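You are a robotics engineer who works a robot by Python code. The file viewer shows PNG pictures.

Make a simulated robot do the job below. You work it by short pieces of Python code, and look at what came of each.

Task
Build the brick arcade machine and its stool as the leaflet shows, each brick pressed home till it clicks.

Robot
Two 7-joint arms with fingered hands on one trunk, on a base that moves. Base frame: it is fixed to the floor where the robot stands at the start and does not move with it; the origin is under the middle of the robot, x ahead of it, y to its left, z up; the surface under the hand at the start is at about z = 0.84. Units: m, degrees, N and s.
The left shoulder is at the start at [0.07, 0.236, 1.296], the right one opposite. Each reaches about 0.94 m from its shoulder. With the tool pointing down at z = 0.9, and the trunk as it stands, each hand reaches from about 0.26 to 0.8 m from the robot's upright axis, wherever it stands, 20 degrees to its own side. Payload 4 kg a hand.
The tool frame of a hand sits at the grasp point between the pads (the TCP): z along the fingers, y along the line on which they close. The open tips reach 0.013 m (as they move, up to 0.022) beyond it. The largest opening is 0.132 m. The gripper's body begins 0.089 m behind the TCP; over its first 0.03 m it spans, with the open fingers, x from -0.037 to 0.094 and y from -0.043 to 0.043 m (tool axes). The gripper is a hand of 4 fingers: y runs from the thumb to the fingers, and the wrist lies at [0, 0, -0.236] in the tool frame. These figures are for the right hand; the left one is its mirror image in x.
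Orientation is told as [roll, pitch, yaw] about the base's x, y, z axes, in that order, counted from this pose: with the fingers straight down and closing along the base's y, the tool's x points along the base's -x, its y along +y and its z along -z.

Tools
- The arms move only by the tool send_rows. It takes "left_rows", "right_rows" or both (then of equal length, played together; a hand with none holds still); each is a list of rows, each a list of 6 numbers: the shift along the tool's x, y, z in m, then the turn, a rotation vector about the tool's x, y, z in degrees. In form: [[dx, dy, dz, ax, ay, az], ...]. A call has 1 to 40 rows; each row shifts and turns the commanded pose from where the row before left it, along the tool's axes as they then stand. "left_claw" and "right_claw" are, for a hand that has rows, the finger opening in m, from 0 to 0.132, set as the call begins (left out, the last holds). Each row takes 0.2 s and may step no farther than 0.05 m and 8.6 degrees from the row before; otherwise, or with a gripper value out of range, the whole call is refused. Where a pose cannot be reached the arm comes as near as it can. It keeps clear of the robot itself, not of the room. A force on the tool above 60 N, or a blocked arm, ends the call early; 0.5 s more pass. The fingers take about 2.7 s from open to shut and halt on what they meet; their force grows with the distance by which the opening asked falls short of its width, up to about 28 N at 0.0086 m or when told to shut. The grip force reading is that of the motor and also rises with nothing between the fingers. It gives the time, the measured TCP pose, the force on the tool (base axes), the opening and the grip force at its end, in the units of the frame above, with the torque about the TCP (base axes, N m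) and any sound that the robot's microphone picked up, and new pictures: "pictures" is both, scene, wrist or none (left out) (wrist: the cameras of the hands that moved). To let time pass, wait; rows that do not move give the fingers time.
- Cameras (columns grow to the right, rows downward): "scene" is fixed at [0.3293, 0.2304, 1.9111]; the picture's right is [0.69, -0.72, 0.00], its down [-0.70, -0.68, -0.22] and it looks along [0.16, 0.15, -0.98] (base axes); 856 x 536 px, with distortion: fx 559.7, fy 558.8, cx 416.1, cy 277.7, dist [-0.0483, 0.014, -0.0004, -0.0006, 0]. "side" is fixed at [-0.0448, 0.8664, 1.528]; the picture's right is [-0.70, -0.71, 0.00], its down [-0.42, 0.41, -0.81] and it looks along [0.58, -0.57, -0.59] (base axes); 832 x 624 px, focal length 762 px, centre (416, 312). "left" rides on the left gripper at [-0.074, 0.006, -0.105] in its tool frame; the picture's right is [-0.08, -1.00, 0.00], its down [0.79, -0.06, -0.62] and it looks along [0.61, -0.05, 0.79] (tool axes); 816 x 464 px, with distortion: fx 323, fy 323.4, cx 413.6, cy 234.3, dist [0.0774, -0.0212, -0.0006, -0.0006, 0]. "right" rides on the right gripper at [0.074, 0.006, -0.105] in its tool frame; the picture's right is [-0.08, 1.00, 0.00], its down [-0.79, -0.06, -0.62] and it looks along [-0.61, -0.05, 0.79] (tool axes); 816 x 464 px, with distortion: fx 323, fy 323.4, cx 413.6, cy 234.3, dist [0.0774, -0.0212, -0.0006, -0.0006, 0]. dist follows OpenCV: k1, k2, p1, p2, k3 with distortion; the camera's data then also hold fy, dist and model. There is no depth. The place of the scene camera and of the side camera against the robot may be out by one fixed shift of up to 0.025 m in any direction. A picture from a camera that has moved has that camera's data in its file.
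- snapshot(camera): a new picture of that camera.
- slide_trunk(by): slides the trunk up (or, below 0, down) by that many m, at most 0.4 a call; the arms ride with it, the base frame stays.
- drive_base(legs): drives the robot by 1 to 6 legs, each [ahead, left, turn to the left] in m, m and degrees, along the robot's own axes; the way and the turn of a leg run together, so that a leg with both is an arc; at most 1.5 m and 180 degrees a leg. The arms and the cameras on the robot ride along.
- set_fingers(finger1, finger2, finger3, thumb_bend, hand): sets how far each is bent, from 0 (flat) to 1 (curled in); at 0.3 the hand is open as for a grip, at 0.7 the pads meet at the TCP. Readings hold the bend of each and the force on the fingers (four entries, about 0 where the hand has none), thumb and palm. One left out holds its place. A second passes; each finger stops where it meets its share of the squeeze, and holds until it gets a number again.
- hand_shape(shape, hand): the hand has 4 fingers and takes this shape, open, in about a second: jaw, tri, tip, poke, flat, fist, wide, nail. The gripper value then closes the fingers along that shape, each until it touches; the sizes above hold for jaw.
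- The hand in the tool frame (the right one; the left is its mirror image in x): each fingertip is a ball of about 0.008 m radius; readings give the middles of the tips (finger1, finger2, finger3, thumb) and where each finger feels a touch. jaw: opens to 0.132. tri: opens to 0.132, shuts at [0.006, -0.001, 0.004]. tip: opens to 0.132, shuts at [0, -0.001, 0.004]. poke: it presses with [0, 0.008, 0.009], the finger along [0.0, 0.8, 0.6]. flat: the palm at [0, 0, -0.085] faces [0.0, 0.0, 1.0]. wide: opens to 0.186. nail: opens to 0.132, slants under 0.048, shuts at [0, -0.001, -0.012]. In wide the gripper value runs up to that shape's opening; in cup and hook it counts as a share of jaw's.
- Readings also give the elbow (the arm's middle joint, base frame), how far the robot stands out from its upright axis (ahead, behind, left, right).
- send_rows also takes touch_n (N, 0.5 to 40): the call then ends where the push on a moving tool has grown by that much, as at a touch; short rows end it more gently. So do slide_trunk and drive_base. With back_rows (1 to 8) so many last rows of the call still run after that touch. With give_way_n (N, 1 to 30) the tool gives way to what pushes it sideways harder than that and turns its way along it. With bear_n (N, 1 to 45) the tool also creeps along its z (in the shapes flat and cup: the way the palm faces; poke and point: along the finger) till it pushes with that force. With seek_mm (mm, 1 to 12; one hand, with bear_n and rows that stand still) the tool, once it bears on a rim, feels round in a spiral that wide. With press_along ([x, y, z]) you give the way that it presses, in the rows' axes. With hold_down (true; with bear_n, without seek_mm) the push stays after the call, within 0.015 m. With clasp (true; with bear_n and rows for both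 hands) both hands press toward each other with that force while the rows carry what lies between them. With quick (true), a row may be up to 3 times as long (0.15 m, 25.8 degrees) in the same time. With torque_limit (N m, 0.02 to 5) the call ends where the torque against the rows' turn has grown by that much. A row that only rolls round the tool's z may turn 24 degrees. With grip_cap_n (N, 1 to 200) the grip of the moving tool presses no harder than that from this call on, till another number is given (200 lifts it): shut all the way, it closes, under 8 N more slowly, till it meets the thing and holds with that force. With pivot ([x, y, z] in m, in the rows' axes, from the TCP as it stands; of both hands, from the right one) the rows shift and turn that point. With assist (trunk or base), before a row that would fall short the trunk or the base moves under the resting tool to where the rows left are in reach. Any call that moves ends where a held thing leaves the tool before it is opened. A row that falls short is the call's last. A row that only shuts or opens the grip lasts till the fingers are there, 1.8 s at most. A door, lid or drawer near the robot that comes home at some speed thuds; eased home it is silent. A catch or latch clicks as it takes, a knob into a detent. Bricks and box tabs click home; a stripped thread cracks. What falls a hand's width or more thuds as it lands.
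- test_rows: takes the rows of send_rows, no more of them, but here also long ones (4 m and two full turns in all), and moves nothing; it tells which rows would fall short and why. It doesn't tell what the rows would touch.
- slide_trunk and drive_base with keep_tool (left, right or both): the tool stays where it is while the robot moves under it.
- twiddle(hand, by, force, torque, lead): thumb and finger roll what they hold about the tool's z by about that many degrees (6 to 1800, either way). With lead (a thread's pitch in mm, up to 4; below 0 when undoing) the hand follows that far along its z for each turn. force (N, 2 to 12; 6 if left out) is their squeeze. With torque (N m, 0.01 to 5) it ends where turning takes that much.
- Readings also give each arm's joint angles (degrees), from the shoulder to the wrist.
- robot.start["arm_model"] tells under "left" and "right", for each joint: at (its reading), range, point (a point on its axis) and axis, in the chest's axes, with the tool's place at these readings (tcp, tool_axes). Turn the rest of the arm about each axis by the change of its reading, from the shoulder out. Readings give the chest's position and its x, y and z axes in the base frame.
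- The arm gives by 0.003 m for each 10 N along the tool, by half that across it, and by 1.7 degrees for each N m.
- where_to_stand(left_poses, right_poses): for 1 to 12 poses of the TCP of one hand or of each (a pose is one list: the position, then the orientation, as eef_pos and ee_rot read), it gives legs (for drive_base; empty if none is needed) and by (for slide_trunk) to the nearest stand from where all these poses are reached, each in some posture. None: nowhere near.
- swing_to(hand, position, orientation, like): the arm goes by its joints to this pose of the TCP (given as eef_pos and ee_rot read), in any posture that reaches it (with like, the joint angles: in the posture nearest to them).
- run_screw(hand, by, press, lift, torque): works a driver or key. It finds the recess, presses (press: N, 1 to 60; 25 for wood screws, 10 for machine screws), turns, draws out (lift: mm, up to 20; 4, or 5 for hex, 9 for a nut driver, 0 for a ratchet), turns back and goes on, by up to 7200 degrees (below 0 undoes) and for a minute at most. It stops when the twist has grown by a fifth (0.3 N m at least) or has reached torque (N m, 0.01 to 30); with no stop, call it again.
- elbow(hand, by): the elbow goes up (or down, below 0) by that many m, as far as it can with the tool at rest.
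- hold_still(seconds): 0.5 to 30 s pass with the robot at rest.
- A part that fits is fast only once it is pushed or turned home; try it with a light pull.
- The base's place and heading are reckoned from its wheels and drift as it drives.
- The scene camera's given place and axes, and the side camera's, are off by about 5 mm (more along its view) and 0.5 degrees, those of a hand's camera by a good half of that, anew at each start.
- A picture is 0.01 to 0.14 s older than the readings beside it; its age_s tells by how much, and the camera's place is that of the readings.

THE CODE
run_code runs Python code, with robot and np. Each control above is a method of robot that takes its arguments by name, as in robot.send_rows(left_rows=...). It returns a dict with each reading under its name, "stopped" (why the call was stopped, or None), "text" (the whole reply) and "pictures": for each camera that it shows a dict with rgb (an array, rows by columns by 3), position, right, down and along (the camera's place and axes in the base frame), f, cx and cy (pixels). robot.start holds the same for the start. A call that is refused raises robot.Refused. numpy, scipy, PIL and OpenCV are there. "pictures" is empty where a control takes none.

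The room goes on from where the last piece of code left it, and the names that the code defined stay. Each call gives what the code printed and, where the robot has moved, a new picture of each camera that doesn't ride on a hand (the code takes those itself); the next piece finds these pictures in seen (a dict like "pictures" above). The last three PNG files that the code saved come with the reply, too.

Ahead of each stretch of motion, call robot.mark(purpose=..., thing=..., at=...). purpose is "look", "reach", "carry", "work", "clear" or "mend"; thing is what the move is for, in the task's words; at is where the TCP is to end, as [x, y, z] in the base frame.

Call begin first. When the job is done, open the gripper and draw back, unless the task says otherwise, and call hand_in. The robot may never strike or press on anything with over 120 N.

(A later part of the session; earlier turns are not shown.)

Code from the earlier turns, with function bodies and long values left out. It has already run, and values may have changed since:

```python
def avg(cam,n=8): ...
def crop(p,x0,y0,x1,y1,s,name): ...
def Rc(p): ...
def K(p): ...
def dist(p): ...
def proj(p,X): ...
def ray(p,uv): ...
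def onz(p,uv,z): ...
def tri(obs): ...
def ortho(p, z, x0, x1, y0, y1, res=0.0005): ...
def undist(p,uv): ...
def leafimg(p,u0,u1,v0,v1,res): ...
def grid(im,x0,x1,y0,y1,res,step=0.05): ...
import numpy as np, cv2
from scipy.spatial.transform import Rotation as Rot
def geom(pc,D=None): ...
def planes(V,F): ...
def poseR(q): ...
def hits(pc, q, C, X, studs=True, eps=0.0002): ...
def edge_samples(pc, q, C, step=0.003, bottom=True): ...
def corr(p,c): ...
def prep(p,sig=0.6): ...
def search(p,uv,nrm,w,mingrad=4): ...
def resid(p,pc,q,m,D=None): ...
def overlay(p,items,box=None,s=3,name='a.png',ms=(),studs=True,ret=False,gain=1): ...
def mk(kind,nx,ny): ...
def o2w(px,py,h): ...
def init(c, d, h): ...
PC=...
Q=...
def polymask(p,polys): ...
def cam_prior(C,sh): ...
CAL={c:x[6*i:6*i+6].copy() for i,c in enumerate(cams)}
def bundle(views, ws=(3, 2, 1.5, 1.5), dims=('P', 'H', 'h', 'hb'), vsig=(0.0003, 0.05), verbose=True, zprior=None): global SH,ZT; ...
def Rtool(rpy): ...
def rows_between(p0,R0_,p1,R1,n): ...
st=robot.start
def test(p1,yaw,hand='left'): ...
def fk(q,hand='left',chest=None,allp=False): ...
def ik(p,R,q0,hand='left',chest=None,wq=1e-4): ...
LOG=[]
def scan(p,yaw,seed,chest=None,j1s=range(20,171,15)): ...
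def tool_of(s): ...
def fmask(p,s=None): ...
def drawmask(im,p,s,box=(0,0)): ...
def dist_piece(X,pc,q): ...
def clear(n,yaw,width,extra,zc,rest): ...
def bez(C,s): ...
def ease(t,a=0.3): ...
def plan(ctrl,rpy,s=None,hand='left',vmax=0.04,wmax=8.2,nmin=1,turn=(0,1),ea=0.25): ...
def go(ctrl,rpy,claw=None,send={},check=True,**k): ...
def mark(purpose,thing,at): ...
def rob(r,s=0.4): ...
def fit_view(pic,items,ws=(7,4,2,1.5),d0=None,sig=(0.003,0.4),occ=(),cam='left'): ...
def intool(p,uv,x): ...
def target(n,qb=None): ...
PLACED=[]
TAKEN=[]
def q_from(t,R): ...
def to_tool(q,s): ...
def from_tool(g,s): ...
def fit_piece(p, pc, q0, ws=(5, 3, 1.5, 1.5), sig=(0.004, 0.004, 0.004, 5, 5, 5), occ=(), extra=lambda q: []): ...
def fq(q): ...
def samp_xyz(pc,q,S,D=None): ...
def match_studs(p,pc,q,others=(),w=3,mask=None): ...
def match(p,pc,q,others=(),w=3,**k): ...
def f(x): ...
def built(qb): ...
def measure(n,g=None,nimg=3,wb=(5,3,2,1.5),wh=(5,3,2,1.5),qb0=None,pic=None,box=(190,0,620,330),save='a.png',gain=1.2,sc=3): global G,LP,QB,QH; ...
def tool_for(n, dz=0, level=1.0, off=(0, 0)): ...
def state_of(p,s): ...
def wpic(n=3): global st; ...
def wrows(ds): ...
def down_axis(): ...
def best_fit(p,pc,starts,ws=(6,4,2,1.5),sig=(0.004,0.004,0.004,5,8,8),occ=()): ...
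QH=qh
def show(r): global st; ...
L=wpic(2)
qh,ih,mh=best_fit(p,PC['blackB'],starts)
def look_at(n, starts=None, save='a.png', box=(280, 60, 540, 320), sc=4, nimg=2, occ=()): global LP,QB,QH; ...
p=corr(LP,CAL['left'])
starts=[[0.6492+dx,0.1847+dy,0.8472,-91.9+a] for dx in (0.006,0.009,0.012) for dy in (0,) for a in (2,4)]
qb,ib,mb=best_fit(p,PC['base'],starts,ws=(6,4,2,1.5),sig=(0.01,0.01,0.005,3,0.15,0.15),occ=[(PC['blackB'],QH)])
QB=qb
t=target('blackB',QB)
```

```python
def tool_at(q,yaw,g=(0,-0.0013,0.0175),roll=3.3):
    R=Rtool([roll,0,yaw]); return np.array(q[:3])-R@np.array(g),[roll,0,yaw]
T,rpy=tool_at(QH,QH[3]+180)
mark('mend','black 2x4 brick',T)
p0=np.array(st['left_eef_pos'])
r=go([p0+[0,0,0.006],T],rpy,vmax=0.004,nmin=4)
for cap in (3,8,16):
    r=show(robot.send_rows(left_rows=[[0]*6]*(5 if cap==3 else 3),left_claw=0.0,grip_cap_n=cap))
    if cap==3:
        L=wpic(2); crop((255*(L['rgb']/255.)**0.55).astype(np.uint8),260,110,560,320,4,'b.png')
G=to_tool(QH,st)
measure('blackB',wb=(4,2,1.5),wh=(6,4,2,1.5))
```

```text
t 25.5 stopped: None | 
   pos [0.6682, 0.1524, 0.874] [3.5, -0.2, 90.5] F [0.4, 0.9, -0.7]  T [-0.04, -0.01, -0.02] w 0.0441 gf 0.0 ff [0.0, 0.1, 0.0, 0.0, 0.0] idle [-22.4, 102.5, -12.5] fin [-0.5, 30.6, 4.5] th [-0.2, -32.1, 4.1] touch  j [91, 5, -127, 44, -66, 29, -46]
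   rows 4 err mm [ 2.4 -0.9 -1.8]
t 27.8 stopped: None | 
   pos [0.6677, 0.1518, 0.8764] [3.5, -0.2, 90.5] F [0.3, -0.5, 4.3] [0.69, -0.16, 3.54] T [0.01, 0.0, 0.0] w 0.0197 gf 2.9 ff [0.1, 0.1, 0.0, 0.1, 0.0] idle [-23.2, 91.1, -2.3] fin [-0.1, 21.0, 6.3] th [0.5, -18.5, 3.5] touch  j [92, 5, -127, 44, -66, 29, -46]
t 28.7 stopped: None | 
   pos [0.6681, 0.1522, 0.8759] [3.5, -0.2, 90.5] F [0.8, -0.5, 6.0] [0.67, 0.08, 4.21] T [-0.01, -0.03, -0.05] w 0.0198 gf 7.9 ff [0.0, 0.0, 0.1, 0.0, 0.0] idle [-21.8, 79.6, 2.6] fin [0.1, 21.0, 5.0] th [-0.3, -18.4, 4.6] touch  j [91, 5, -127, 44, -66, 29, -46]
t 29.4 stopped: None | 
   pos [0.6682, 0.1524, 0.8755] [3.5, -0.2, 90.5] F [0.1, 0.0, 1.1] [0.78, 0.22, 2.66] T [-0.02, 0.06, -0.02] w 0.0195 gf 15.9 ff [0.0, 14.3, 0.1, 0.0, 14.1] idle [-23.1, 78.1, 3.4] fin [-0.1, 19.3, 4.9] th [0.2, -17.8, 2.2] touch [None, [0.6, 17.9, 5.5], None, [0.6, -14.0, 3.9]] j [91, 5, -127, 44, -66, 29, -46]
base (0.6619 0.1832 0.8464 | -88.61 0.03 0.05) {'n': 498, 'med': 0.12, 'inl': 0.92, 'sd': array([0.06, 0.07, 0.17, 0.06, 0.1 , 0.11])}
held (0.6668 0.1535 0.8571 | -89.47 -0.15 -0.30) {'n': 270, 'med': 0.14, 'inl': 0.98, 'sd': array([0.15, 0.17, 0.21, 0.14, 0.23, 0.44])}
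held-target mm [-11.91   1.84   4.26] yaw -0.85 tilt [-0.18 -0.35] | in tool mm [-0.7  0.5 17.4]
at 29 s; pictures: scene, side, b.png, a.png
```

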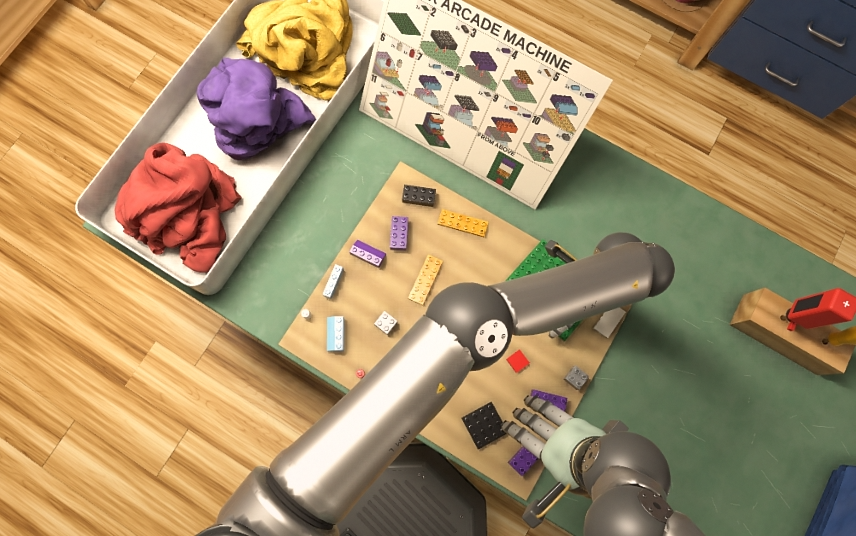

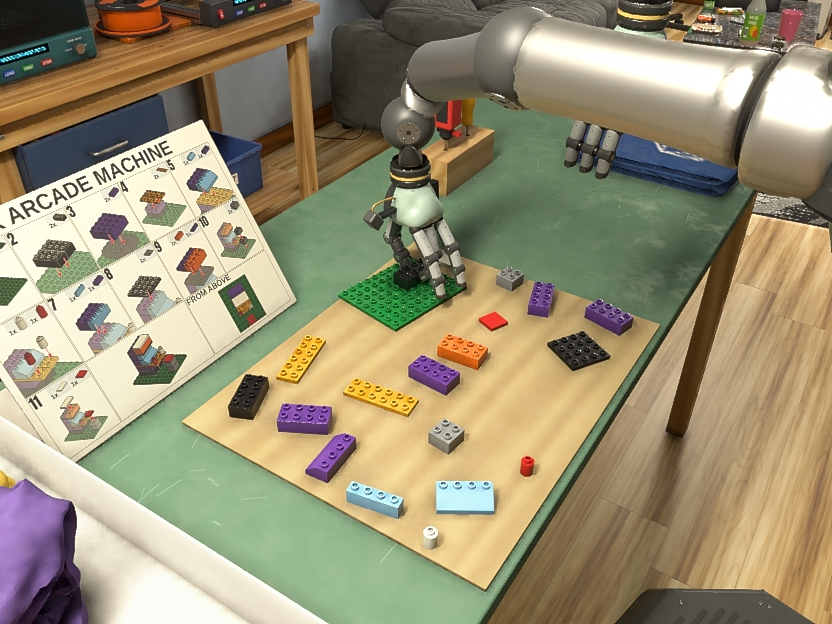

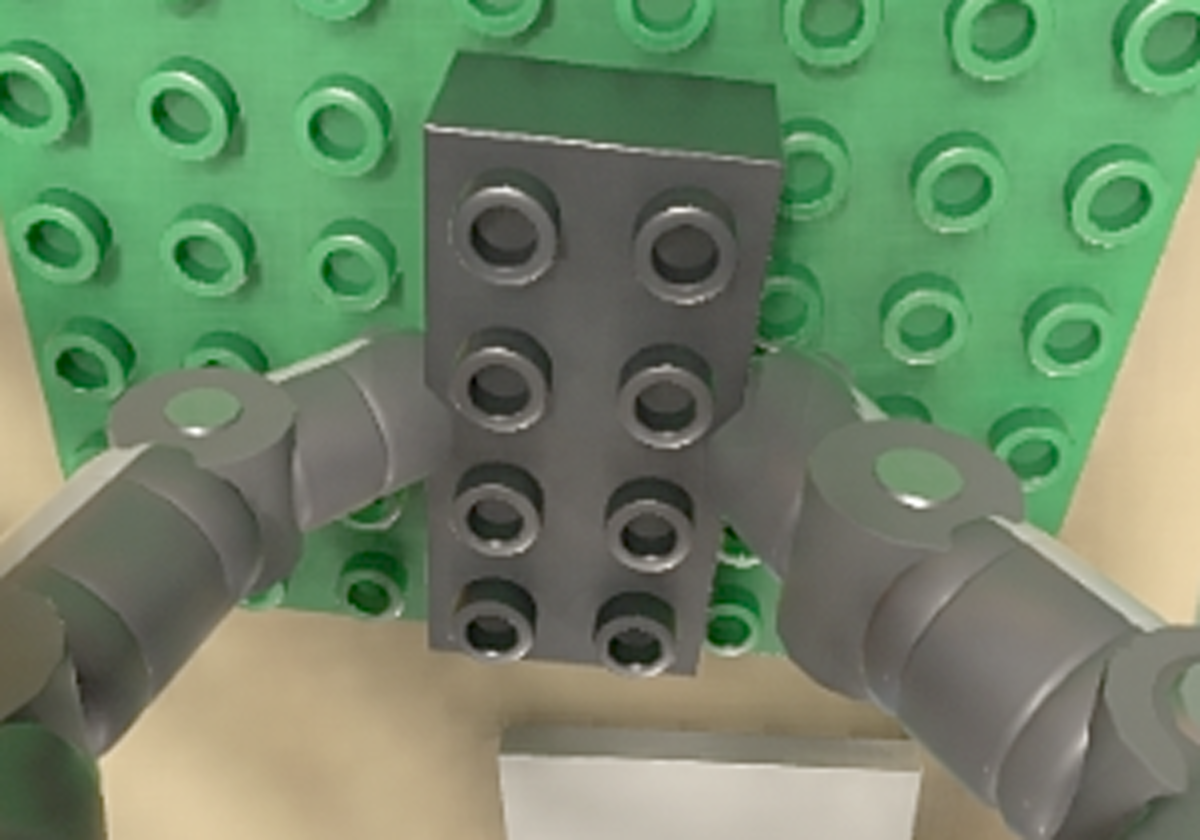

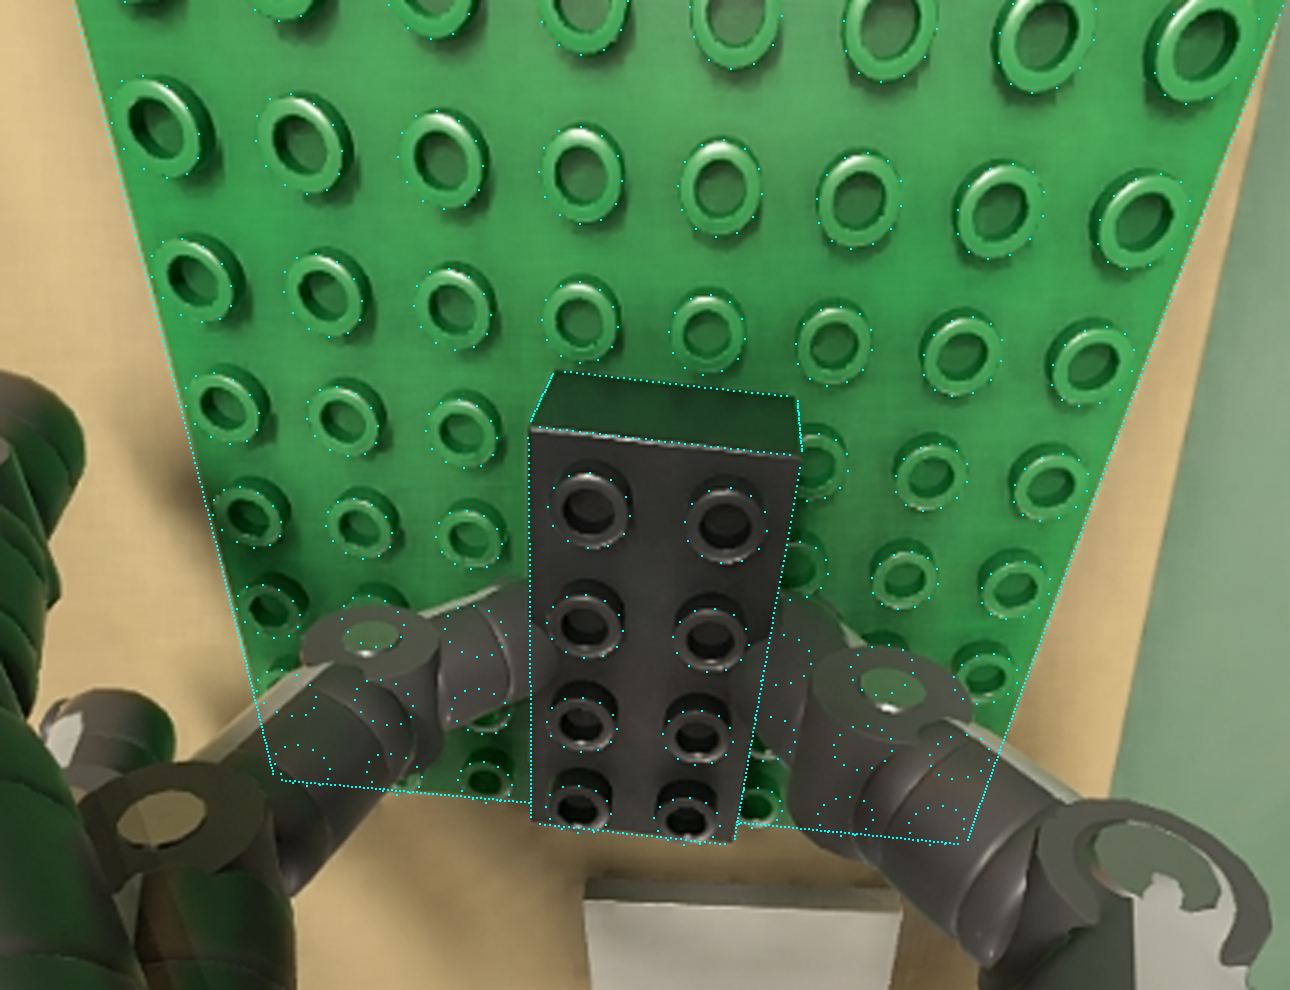

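```python
lib10=r'''
def fit_base(p,q0,occ,skip=None,wide=False):
    ex=lambda q:[(PC[k],target(k,q)) for k in PLACED if k!=skip]
    best=None
    sts=[(0,0)]+([(a,b) for a in (-0.004,0,0.004) for b in (-0.004,0,0.004) if a or b] if wide else [])
    for dx,dy in sts:
        q=[q0[0]+dx,q0[1]+dy,q0[2],q0[3]]
        for k in range(4):
            q2,i,m=fit_piece(p,PC['base'],q[:4],ws=(5,3,1.5) if k==0 else (3,1.5),sig=(0.01,0.01,0.003,3,0.15,0.15),occ=occ,extra=ex)
            d=np.linalg.norm(np.array(q2[:3])-q[:3]); q=q2
            if d<0.00015: break
        sc=i['n']*i['inl']
        if best is None or sc>best[0]: best=(sc,q,i)
    if not wide and (best[2]['inl']<0.9 or best[2]['med']>0.22): return fit_base(p,q0,occ,skip,True)
    return best[1],best[2]
def fit_held(p,n,q0,occ=()):
    sig=(0.004,0.004,0.004,5 if PC[n]['kind']!='round' else 0.01,5,5); q0=np.array(q0)
    q,i,m=best_fit(p,PC[n],[q0],ws=(6,4,2,1.5),sig=sig,occ=occ)
    q,i,m=best_fit(p,PC[n],[q],ws=(3,2,1.5),sig=sig,occ=occ)
    if i['inl']<0.9 or i['med']>0.25:
        q,i,m=best_fit(p,PC[n],[q]+[q0+d for d in ([0,0,0.003,0,0,0],[0,0,-0.003,0,0,0],[0.003,0,0,0,0,0],[-0.003,0,0,0,0,0],[0,0.003,0,0,0,0],[0,-0.003,0,0,0,0])],ws=(6,4,2,1.5,1.5),sig=sig,occ=occ)
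    return q,i
def measure(n,nimg=3,pic=None,box=(230,20,590,320),save='a.png',gain=1.3,sc=3,wide=False):
    global G,QB,QH,LP,ERR
    LP=L=pic or wpic(nimg); prep(L); p=corr(L,CAL['left'])
    qh,ih=fit_held(p,n,from_tool(G,L['st']))
    qb,ib=fit_base(p,QB,[(PC[n],qh)],wide=wide)
    G=to_tool(qh,L['st']); QB=qb; QH=qh; t=target(n,qb)
    per=90 if PC[n]['nx']==PC[n]['ny'] else 180; dy=(qh[3]-t[3]+per/2)%per-per/2
    ERR=np.r_[np.array(qh[:3])-t[:3],dy,np.array(qh[4:])-qb[4:]]
    s=lambda i:'n%d med%.2f inl%.2f'%(i['n'],i['med'],i['inl'])
    print('base',fq(qb),s(ib),'| held',s(ih),'sd',ih['sd'].tolist())
    print('>> held-target mm',np.round(ERR[:3]*1e3,2),'yaw %.2f'%dy,'tilt',np.round(ERR[4:],2),'| in tool mm',np.round(G[0]*1e3,1))
    if save: overlay(p,[(PC['base'],qb)]+built(qb)+[(PC[n],qh)],box,sc,save,gain=gain)
'''
exec(lib10)
measure('blackB',pic=LP,save=None)
T,rpy=tool_for('blackB',0.008); print(T,rpy)
p0=np.array(st['left_eef_pos'])
mark('mend','black 2x4 brick',T-[0,0,0.0045])
r=go([p0+[0,0,0.006],T+[0,0,0.003],T],rpy,vmax=0.005,nmin=5,send=dict(grip_cap_n=200),claw=0.0)
measure('blackB')
```

```text
base (0.6621 0.1831 0.8461 | -88.58 -0.03 -0.05) n766 med0.10 inl0.99 | held n270 med0.14 inl0.98 sd [0.15, 0.17, 0.21, 0.14, 0.23, 0.44]
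>> held-target mm [-12.03   1.95   4.54] yaw -0.88 tilt [-0.12 -0.25] | in tool mm [-0.7  0.5 17.4]
[0.6804 0.1507 0.8778] [ 3.6453 -0.4161 91.483 ]
t 31.1 stopped: None | 
   pos [0.6806, 0.1503, 0.8778] [3.7, -0.1, 91.6] F [-0.2, 0.4, 0.3]  T [0.02, 0.01, 0.01] w 0.0193 gf 28.2 ff [0.1, 27.5, 0.1, 0.1, 27.4] idle [-22.9, 77.5, 3.2] fin [-0.1, 19.3, 4.9] th [-0.2, -15.5, 3.4] touch [None, [0.1, 17.9, 4.9], None, [-0.4, -13.6, 3.3]] j [90, 1, -130, 36, -67, 34, -48]
   rows 5 err mm [ 0.2 -0.4 -0. ]
base (0.6618 0.1829 0.8476 | -88.59 -0.03 -0.07) n732 med0.11 inl1.00 | held n265 med0.17 inl0.97 sd [0.15, 0.18, 0.23, 0.13, 0.24, 0.45]
>> held-target mm [-0.76 -0.2   8.08] yaw 0.02 tilt [-0.35 -0.1 ] | in tool mm [-0.7  0.9 17.3]
at 31 s; pictures: scene, side, a.png
```

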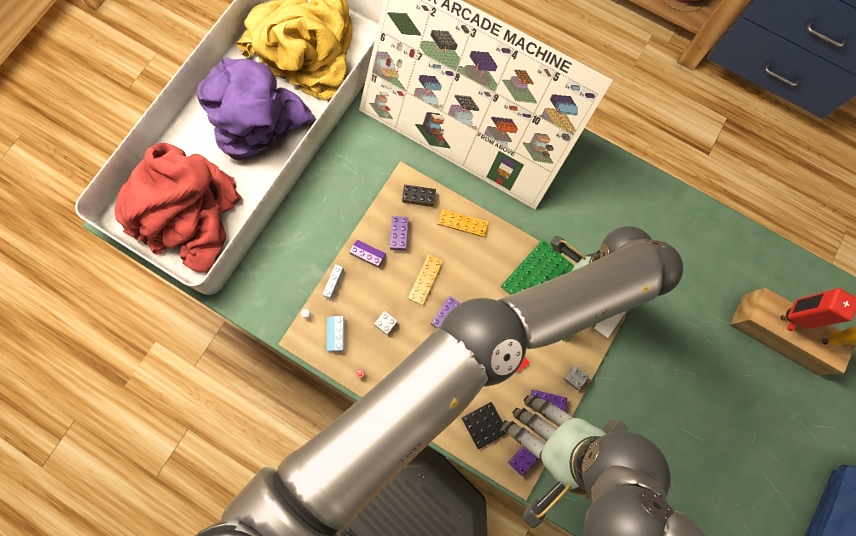

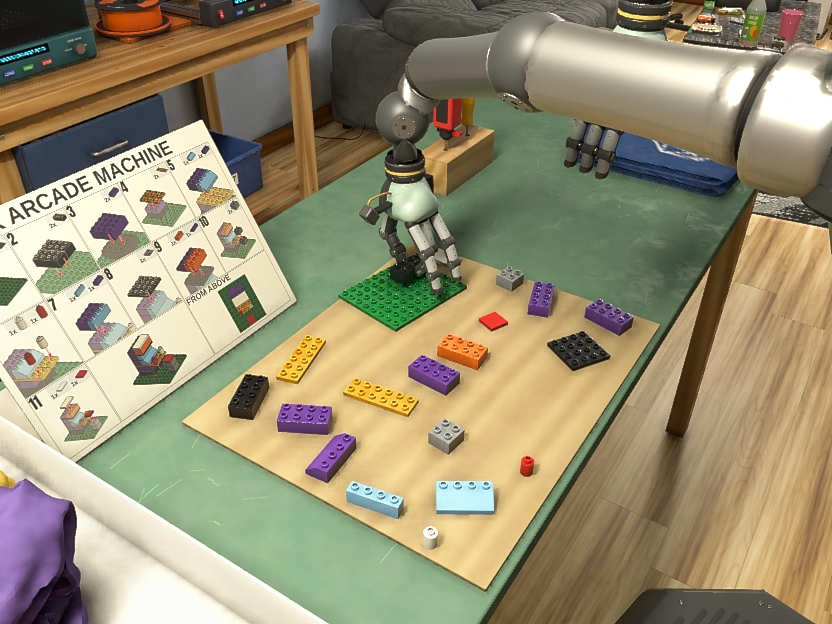

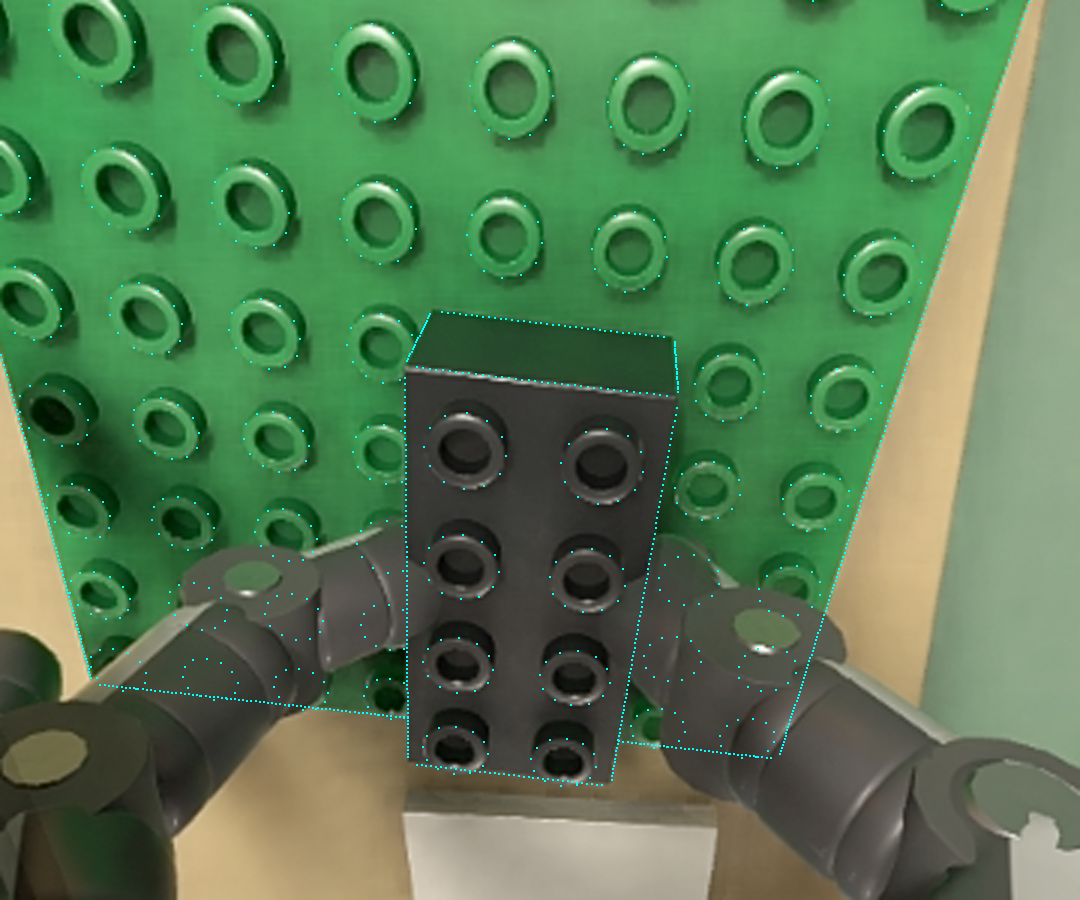

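```python
def lower(dz_end=0.0028,nrow=4):
    e=ERR; dz=e[2]-dz_end
    return show(robot.send_rows(left_rows=wrows([[-e[0],-e[1],-dz/nrow]]+[[0,0,-dz/nrow]]*(nrow-1))))
r=lower()
measure('blackB')
```

```text
t 32.2 stopped: None | 
   pos [0.6803, 0.1519, 0.8733] [3.7, 0.0, 91.7] F [0.8, -0.7, 5.1]  T [0.0, -0.03, -0.03] w 0.0194 gf 28.1 ff [0.1, 0.1, 0.0, 0.0, 0.0] idle [-22.9, 77.5, 3.2] fin [-0.1, 19.3, 4.9] th [-0.2, -15.5, 3.4] touch  j [90, 1, -131, 35, -66, 34, -48]
base (0.6592 0.1839 0.8476 | -88.59 -0.03 0.02) n729 med0.10 inl0.99 | held n264 med0.15 inl0.98 sd [0.14, 0.18, 0.22, 0.13, 0.23, 0.43]
>> held-target mm [-0.05  0.08  3.64] yaw -0.01 tilt [-0.15 -0.22] | in tool mm [-0.7  1.2 16.8]
at 32 s; pictures: scene, side, a.png
```

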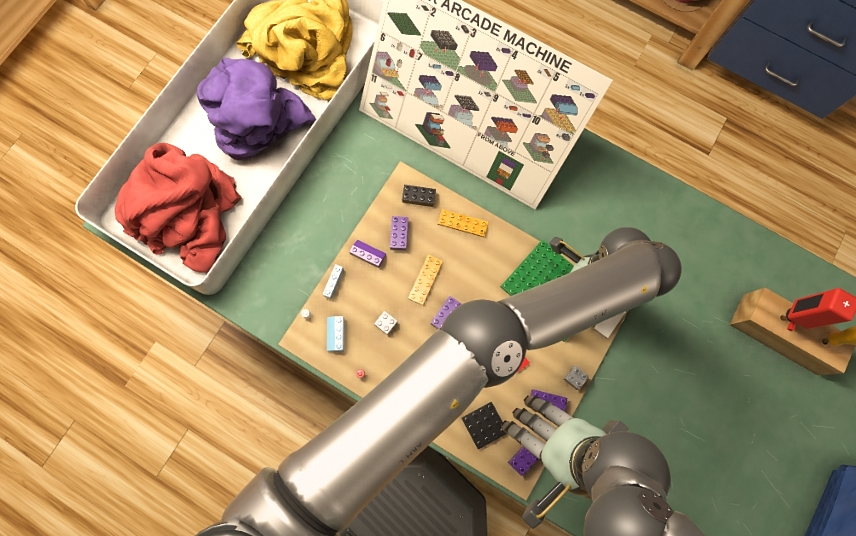

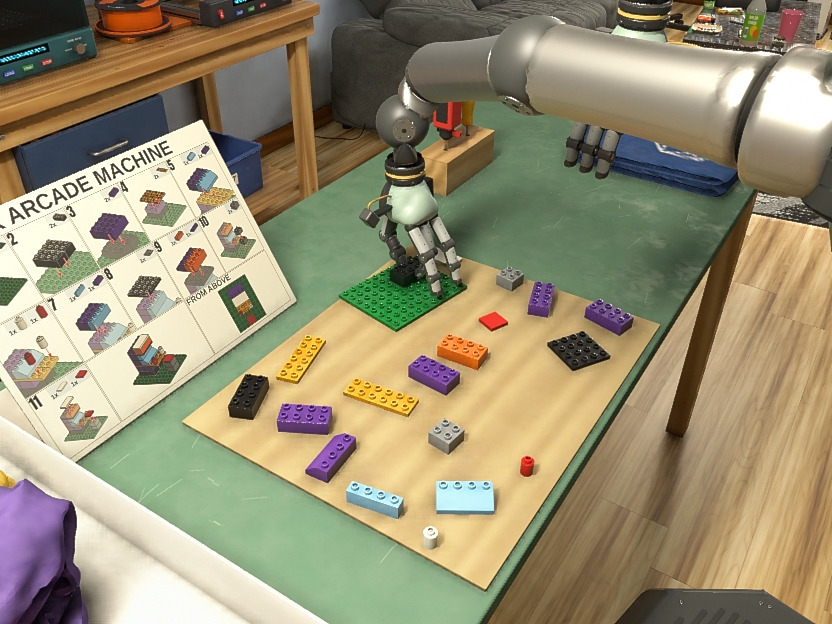

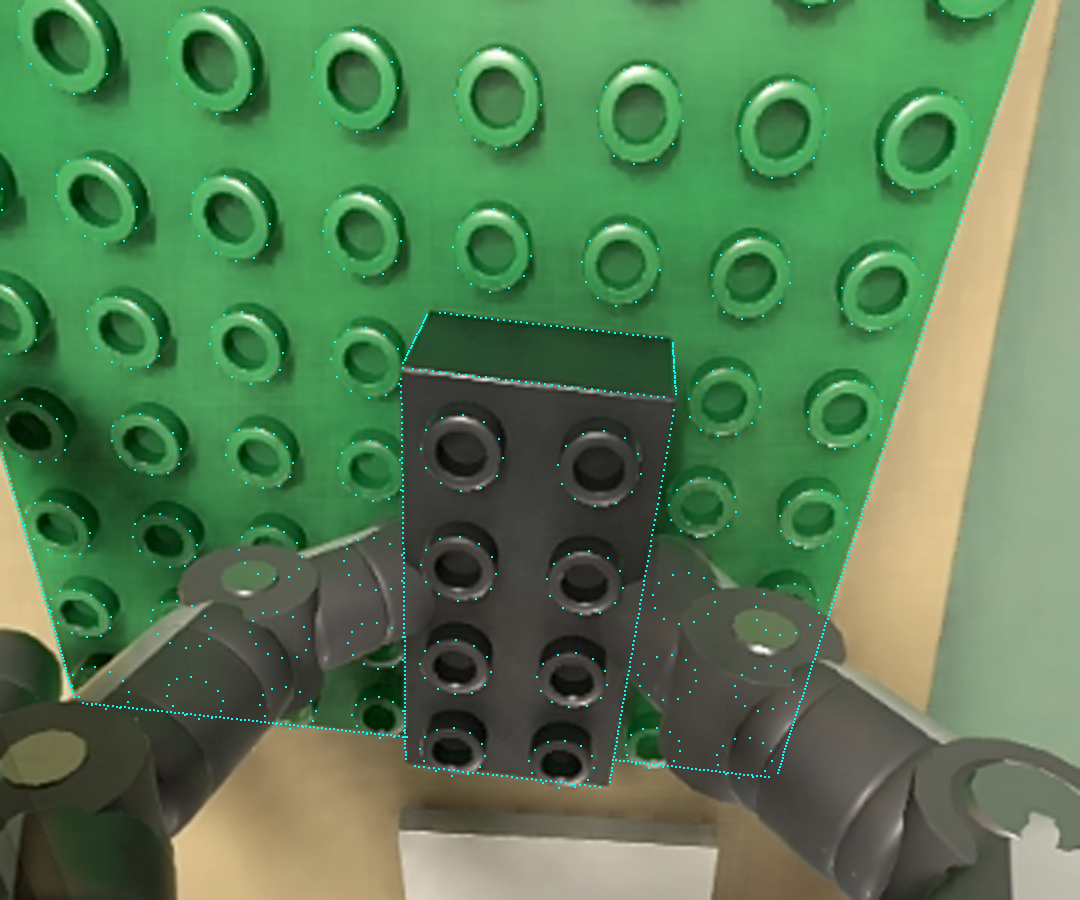

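```python
lib11=r'''
def look_at(n,starts=None,save='a.png',box=(230,20,590,320),sc=3,nimg=2,pic=None):
    # a piece that stands free on the work
    global QB,QH,LP,ERR
    LP=L=pic or wpic(nimg); prep(L); p=corr(L,CAL['left'])
    qb,ib=fit_base(p,QB,[(PC[n],target(n,QB))],skip=n)
    t=np.array(target(n,qb)); starts=[t+s for s in (starts or [[0,0,0.0035,0,0,0],[0,0,0,0,0,0]])]
    oth=[(PC[k],target(k,qb)) for k in PLACED if k!=n]
    qh,ih,mh=best_fit(p,PC[n],starts,ws=(4,2,1.5),occ=oth,sig=(0.004,0.004,0.004,5 if PC[n]['kind']!='round' else 0.01,8,8)); QB,QH=qb,qh
    ERR=np.array(qh)-t; s=lambda i:'n%d med%.2f inl%.2f'%(i['n'],i['med'],i['inl'])
    print('base',fq(qb),s(ib),'| piece',s(ih),'sd',ih['sd'].tolist()); print('>> piece-target mm',np.round(ERR[:3]*1e3,2),'ang',np.round(ERR[3:],2),'in tool',np.round(to_tool(qh,st)[0]*1e3,1))
    if save: overlay(p,[(PC['base'],qb)]+oth+[(PC[n],qh)],box,sc,save,gain=1.3)
'''
exec(lib11)
r=show(robot.send_rows(left_rows=[[0]*6],left_claw=0.042))
look_at('blackB')
```

```text
t 33.8 stopped: None | 
   pos [0.68, 0.1517, 0.8734] [3.7, -0.1, 91.6] F [-0.2, -0.3, 1.1] [0.65, -0.09, 2.23] T [0.05, 0.02, 0.01] w 0.0419 gf 0.1 ff [0.0, 0.1, 0.0, 0.0, 0.0] idle [-23.3, 101.9, -11.5] fin [-0.4, 28.7, 4.2] th [-0.2, -30.1, 3.0] touch  j [90, 1, -131, 35, -66, 34, -48]
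base (0.6597 0.1838 0.8477 | -88.42 -0.05 0.01) n816 med0.11 inl1.00 | piece n316 med0.16 inl0.96 sd [0.14, 0.17, 0.2, 0.14, 0.22, 0.42]
>> piece-target mm [0.06 0.13 3.43] ang [-0.01 -0.09 -0.  ] in tool [-1.   0.1 17. ]
at 34 s; pictures: scene, side, a.png
```

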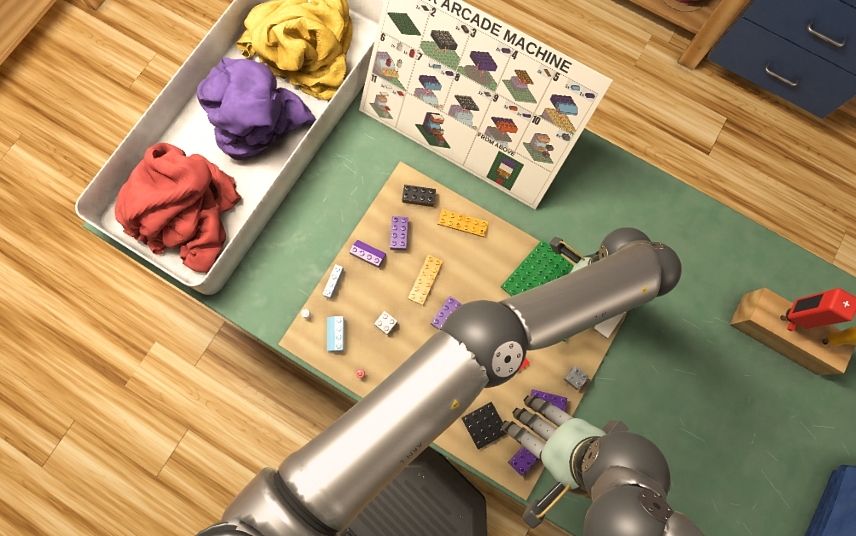

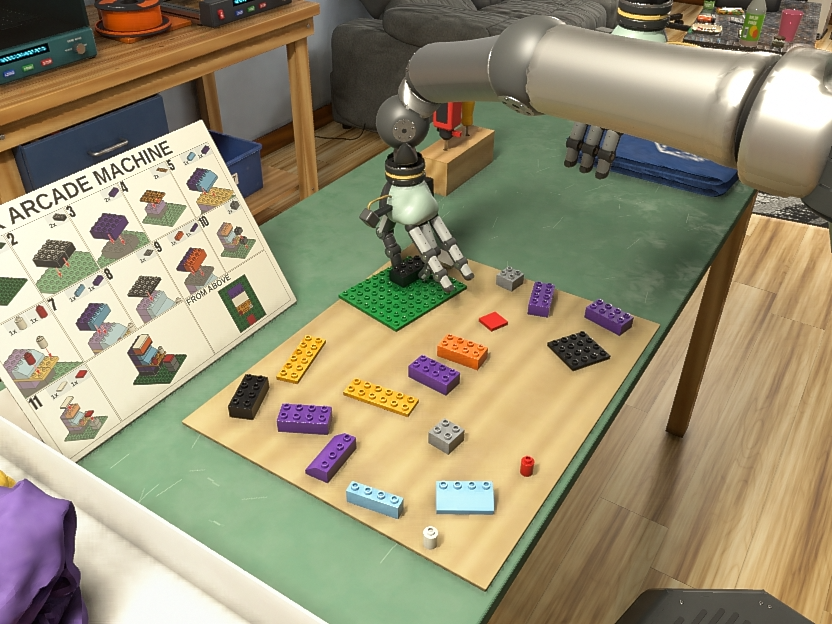

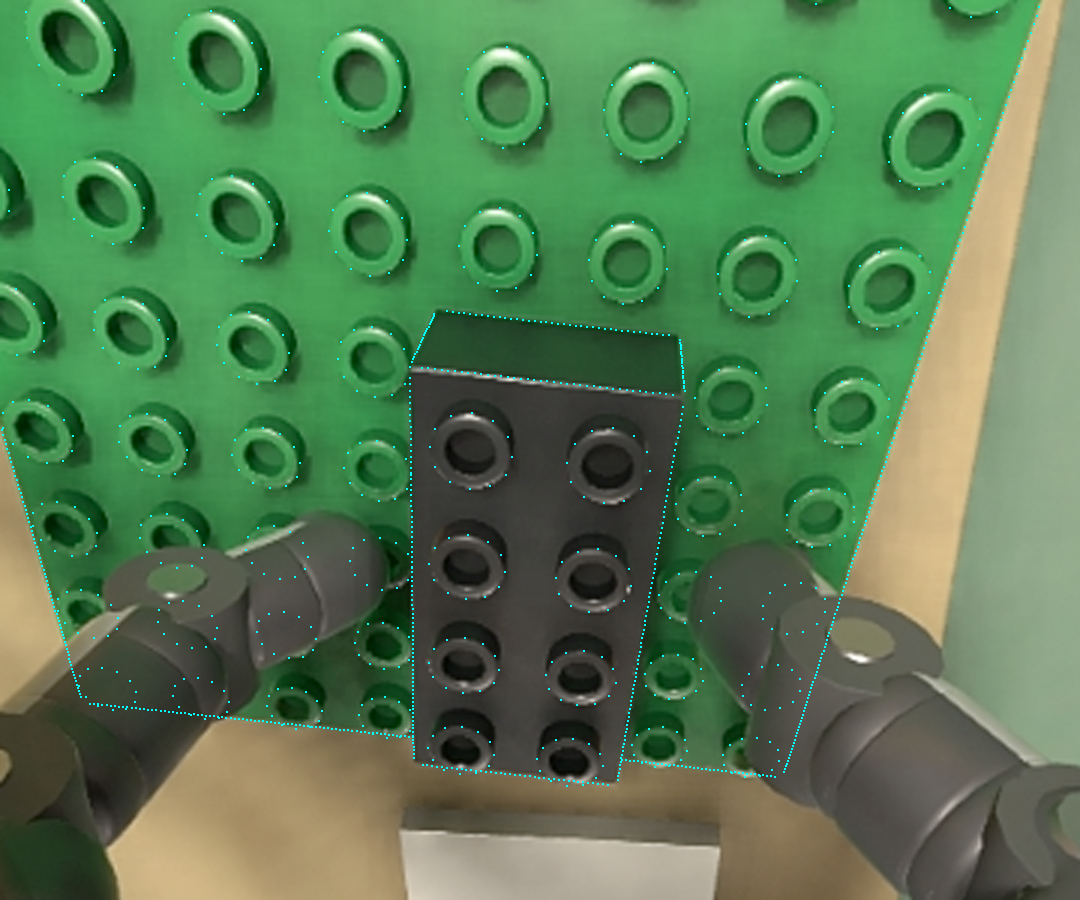

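```python
def over(n,yaw,gap=0.004,off=(0,0)):
    # shut fingertips this far over the top of the piece as it now stands
    t=target(n,QB); top=geom(PC[n])[3]+0.0003+(0.0044 if PC[n]['kind']!='tile' else 0)+max(ERR[2],0)
    R=Rtool([0,0,yaw]); X=np.array(t[:3])+poseR(t)@np.array([off[0],off[1],top+gap])
    return X-R@np.array([0,-0.001,0.0132])
yw=st['left_ee_rot'][2]; T=over('blackB',yw); p0=np.array(st['left_eef_pos'])
mark('work','black 2x4 brick',T-[0,0,0.009])
r=go([p0+[0,0,0.015],T],[0,0,yw],vmax=0.01,nmin=3)
r=show(robot.send_rows(left_rows=[[0]*6]*12,left_claw=0.0,bear_n=25))
look_at('blackB')
```

```text
t 35.3 stopped: None | 
   pos [0.6781, 0.1519, 0.8945] [-0.1, 0.1, 91.5] F [-0.5, 0.4, 0.5]  T [0.01, 0.03, -0.01] w 0.0417 gf 0.0 ff [0.1, 0.0, 0.0, 0.0, 0.0] idle [-23.2, 101.1, -10.1] fin [-0.4, 28.7, 4.2] th [-0.2, -30.1, 3.0] touch  j [94, 9, -123, 50, -66, 23, -43]
   rows 4 err mm [ 2.5 -0.3 -3.5]
t 39.8 stopped: None | heard: click
   pos [0.6813, 0.151, 0.884] [-1.0, 0.1, 91.6] F [4.4, -0.1, 24.4] [3.49, 0.42, 19.01] T [0.02, -0.18, 0.0] w 0.0 gf 24.5 ff [0.0, 0.1, 0.0, 0.1, 0.1] idle [-23.4, 89.0, -0.5] fin [-0.1, 1.8, 2.9] th [0.8, -7.3, 0.8] touch  j [92, 8, -124, 48, -64, 23, -43]
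base (0.6603 0.1831 0.8483 | -88.48 -0.09 0.00) n832 med0.10 inl1.00 | piece n190 med0.12 inl0.96 sd [0.19, 0.17, 0.25, 0.23, 0.24, 0.5]
>> piece-target mm [-0.06 -0.04  0.01] ang [-0.04 -0.26  0.02] in tool [-0.   4.7 31.1]
at 40 s; pictures: scene, side, a.png
```

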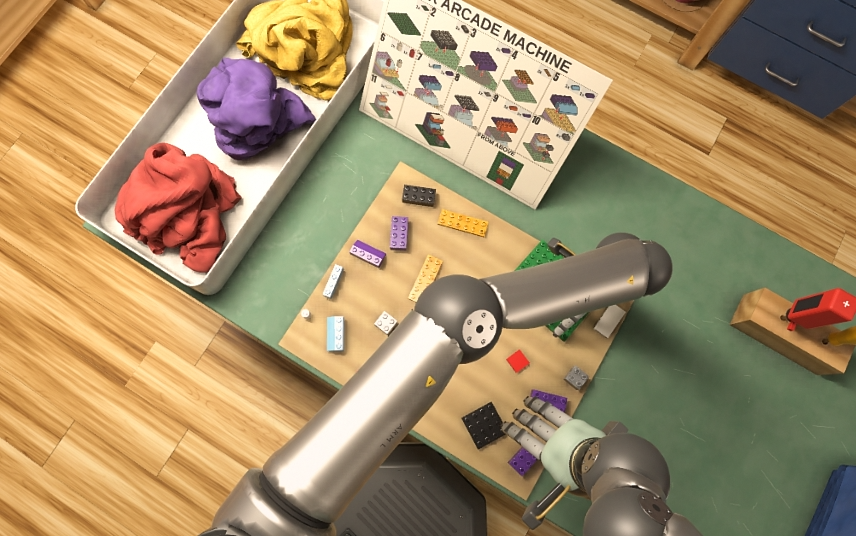

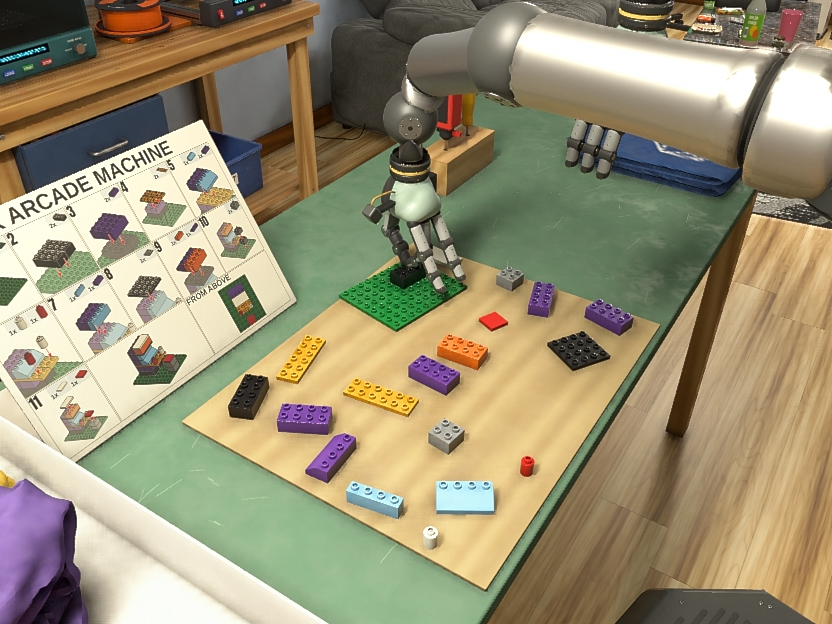

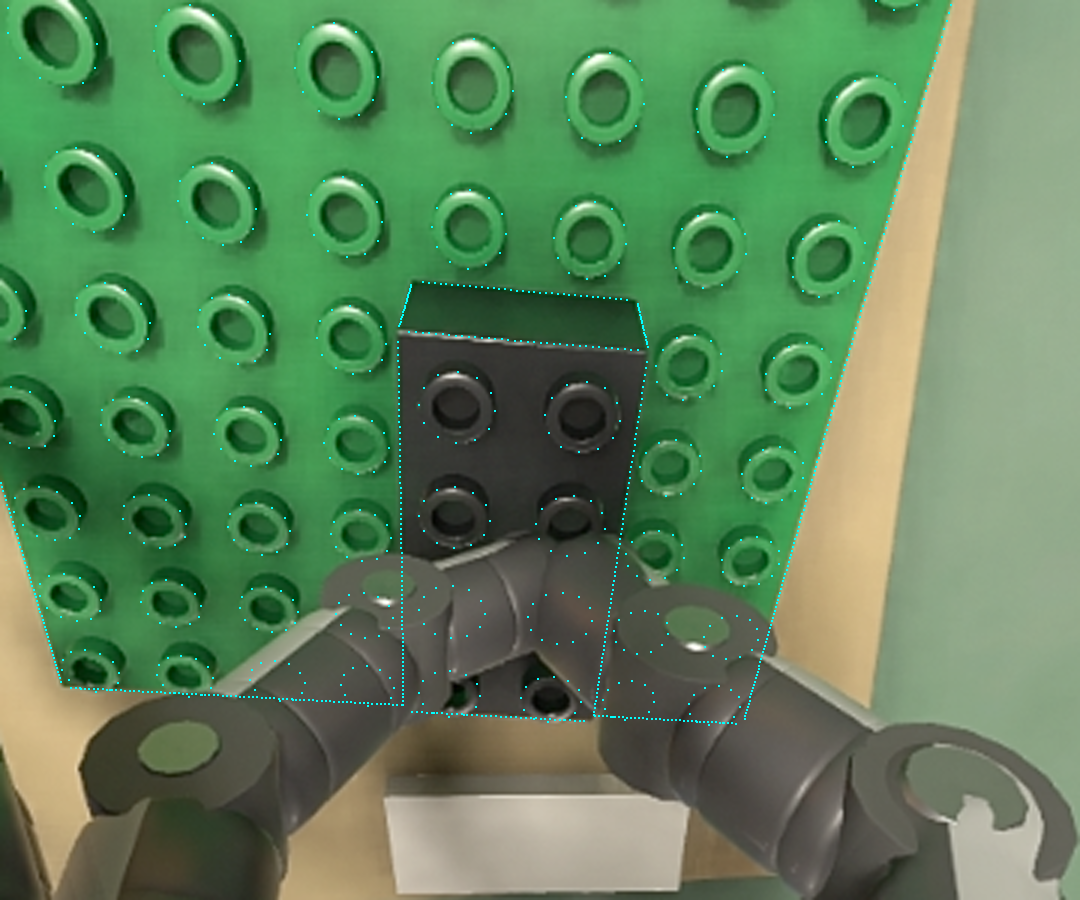

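```python
PLACED.append('blackB')
lib12=r'''
def hand_balls(w):
    f=w/2+0.008; t=w/2+0.0095; k=np.clip((w-0.045)/0.087,0,1)
    B=[((0,f,0.005),0.0085),((0,f+0.012-0.016*k,-0.0135-0.004*k),0.011),((0,f+0.02-0.035*k,-0.045),0.013),
       ((0,-t,0.004),0.0095),((0,-t-0.007+0.014*k,-0.019),0.013),((0,-t-0.022+0.042*k,-0.047),0.016)]
    for x in(-0.023,0.023): B+=[((x,0.102,-0.012),0.0085),((x,0.088,-0.028),0.011),((x,0.06,-0.06),0.013)]
    B+=[((-0.08,0.006,-0.112),0.022),((0,0,-0.11),0.04)]
    return B
IDLE_IN=[((x,y,z),r) for x in(-0.023,0.023) for (y,z,r) in((0.077,0.0045,0.0085),(0.09,-0.002,0.0085),(0.073,-0.018,0.011))]
def world(skip=()):
    W=[(n,PC[n],Q[n]) for n in Q if n not in TAKEN and n!='base' and n not in skip]
    return W+[('base',PC['base'],QB)]+[(n,PC[n],target(n,QB)) for n in PLACED if n not in skip]
def dists(X,pc,q):
    V,F,s_,h_=geom(pc); Xl=(X-np.array(q[:3]))@poseR(q); a=V[:,0].max(); b=V[:,1].max(); top=h_+(0.0047 if len(s_) else 0.0003)
    dz=np.maximum(np.maximum(Xl[:,2]-top,-Xl[:,2]),0)
    if pc['kind']=='round': return np.hypot(np.maximum(np.hypot(Xl[:,0],Xl[:,1])-a,0),dz)
    return np.sqrt(np.maximum(abs(Xl[:,0])-a,0)**2+np.maximum(abs(Xl[:,1])-b,0)**2+dz**2)
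def room(rows,w,held=None,skip=(),idle=False):
    T,R=tool_of(st); B=hand_balls(w)+(IDLE_IN if idle else [])
    if held:
        V=geom(PC[held])[0]; a,b=V[:,0].max(),V[:,1].max()
        B+=[(G[0]+G[1]@np.array([x,y,0]),0) for x in np.linspace(-a,a,5) for y in(-b,0,b)]
    C=np.array([b[0] for b in B]); rad=np.array([b[1] for b in B]); X=[]
    for r_ in rows:
        for k in range(4):
            T=T+R@np.array(r_[:3])/4; R=R@Rot.from_rotvec(np.radians(r_[3:])/4).as_matrix(); X.append(C@R.T+T)
    X=np.array(X); out=[]
    for n,pc,q in world(skip):
        d=dists(X.reshape(-1,3),pc,q).reshape(X.shape[:2])-rad; i=np.unravel_index(d.argmin(),d.shape); out.append((round(d.min()*1e3,1),n,'row%.1f'%(i[0]/4),'ball%d'%i[1]))
    return sorted(out)[:3]
def safe_go(ctrl,rpy,w,held=None,skip=(),idle=False,need=1.5,claw=None,send={},**k):
    rows=plan(ctrl,rpy,**k); c=room(rows,w,held,skip,idle); print('room',c)
    if c[0][0]<need: raise RuntimeError('too close')
    return go(ctrl,rpy,claw=claw,send=send,**k)
UP=np.array([0,0,1.])
def liftoff(n,h=0.02):
    mark('clear',NAME[n],np.array(st['left_eef_pos'])+UP*(h-0.007))
    show(robot.send_rows(left_rows=wrows([[0,0,h*0.4],[0,0,h*0.6]]))); wpic(1)
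def grip_pose(q,yaw,zg,roll,dx=0):
    R=Rtool([roll,0,yaw]); return np.array(q[:3])-R@np.array([-dx,-0.0005,zg]),[roll,0,yaw]
def reach(n,yaw,claw,zg=0.0175,roll=1.3,hov=0.04,up=0.05,dn=0.04,**k):
    T,rpy=grip_pose(Q[n],yaw,zg,roll); mark('reach',NAME[n],T); p0=np.array(st['left_eef_pos']); p1=T+UP*hov
    safe_go([p0+UP*up,p1+UP*dn,p1],rpy,claw,claw=claw,turn=(0.05,0.95),**k)
    return see_piece(n)
def see_piece(n,save='a.png'):
    global LP,QP
    LP=L=wpic(2); prep(L); p=corr(L,CAL['left']); q0=list(Q[n])+[0,0]
    sig=(0.005,0.005,0.002,5 if PC[n]['kind']!='round' else 0.01,0.15,0.15); occ=[(b,c) for a,b,c in world((n,))]
    q,i,m=best_fit(p,PC[n],[q0],ws=(8,5,3,1.5),sig=sig,occ=occ); q,i,m=best_fit(p,PC[n],[q],ws=(3,1.5),sig=sig,occ=occ); QP=q
    print('piece',n,fq(q),'moved mm',np.round((np.array(q[:3])-q0[:3])*1e3,1),'yaw %.2f'%(q[3]-q0[3]),i)
    if save: overlay(p,[(PC[n],q)],(230,20,590,320),3,save,gain=1.2)
    return q
def near(a,ref,per): return a-np.round((a-ref)/per)*per
def grasp(n,q,claw,zg=0.0175,roll=1.3,across=False,dx=0,yaw=None,cap=200):
    global G
    y0=st['left_ee_rot'][2]; y0+=360*(y0<-60)
    yaw=yaw if yaw is not None else near(q[3]+(0 if across else 90),y0,90 if PC[n]['nx']==PC[n]['ny'] else 180)
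    T,rpy=grip_pose(q,yaw,zg,roll,dx); p0=np.array(st['left_eef_pos'])
    safe_go([[T[0],T[1],(p0[2]+T[2])/2],T],rpy,st['left_gripper_width'],skip=(n,),vmax=0.014,nmin=4)
    G=(Rtool(rpy).T@(np.array(q[:3])-T),Rtool(rpy).T@poseR(q))
    show(robot.send_rows(left_rows=[[0]*6]*4,left_claw=float(claw),grip_cap_n=cap)); TAKEN.append(n)
    return see_held(n)
def see_held(n,save='b.png'):
    global G,LP
    LP=L=wpic(2); prep(L); p=corr(L,CAL['left']); q,i=fit_held(p,n,from_tool(G,st)); G=to_tool(q,st)
    print('held',fq(q),i,'in tool',np.round(G[0]*1e3,1))
    if save: overlay(p,[(PC[n],q)],(230,20,590,320),3,save,gain=1.3)
def carry(n,yaw,hov=0.010,up=(0.05,0.10),dn=(0.09,0.04),roll=1.3,**k):
    t=target(n,QB); qh=from_tool(G,st); y0=st['left_ee_rot'][2]; y0+=360*(y0<-60)
    per=90 if PC[n]['nx']==PC[n]['ny'] else (360 if PC[n]['kind']=='slope' else 180)
    yw=near(y0+t[3]-qh[3],yaw,per) if PC[n]['kind']!='round' else yaw
    rpy=[roll,0,yw]; T=np.array(t[:3])-Rtool(rpy)@G[0]; mark('carry',NAME[n],T+UP*0.0034)
    p0=np.array(st['left_eef_pos']); p1=T+UP*hov; k.setdefault('turn',(0.12,0.92)); k.setdefault('need',-0.1)
    safe_go([p0+UP*up[0],p0+UP*up[1],p1+UP*dn[0],p1+UP*dn[1],p1],rpy,st['left_gripper_width']+0.004,held=n,idle=True,**k)
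    measure(n)
NAME={'blackA':'black 2x4 brick','blackB':'black 2x4 brick','purA':'purple 2x4 brick','purB':'purple 2x4 brick','purC':'purple 2x4 brick','purD':'purple 2x4 brick','yelA':'yellow 2x6 plate','yelB':'yellow 2x6 plate',
'bslope':'light blue slope brick','pslope':'purple slope brick','blue':'light blue 1x4 brick','bplate':'black 4x4 plate','orange':'orange 2x4 brick','greyA':'grey 2x2 brick of the stool','greyB':'grey 2x2 brick of the stool','wtile':'white 2x4 tile','rtile':'red 2x2 tile of the stool','red':'red round brick','white':'white round brick'}
'''
exec(lib12)
liftoff('blackB')
q=reach('blackA',Q['blackA'][3]+90,0.078)
```

```text
t 40.9 stopped: None | 
   pos [0.6786, 0.1519, 0.8921] [-0.2, 0.2, 91.7] F [0.2, 0.5, -0.9]  T [-0.04, -0.02, -0.01] w 0.0 gf 27.8 ff [0.0, 0.0, 0.1, 0.0, 0.0] idle [-22.5, 87.4, -1.1] fin [-0.1, 1.8, 2.9] th [0.4, -6.0, 1.9] touch  j [93, 8, -123, 50, -66, 23, -43]
room [(np.float64(22.5), 'base', 'row0.0', 'ball0'), (np.float64(23.4), 'blackA', 'row12.8', 'ball0'), (np.float64(24.6), 'blackB', 'row0.0', 'ball0')]
t 44.6 stopped: None | 
   pos [0.6206, 0.4996, 0.9041] [1.5, 0.3, 35.4] F [0.3, -0.8, 0.2]  T [-0.01, -0.01, -0.01] w 0.0782 gf 0.1 ff [0.0, 0.0, 0.0, 0.0, 0.1] idle [-22.8, 101.8, -12.6] fin [-0.5, 47.2, 4.8] th [-0.2, -48.3, 4.2] touch  j [98, 41, -130, 52, -66, 24, -131]
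   rows 13 err mm [ 2.8 -1.4  0.3]
piece blackA (0.6174 0.5000 0.8468 | -54.53 0.08 -0.03) moved mm [-0.4 -0.9  0.5] yaw 0.08 {'n': 299, 'med': 0.14, 'inl': 0.97, 'sd': array([0.12, 0.09, 0.24, 0.16, 0.14, 0.14])}
at 45 s; pictures: scene, side, a.png
```

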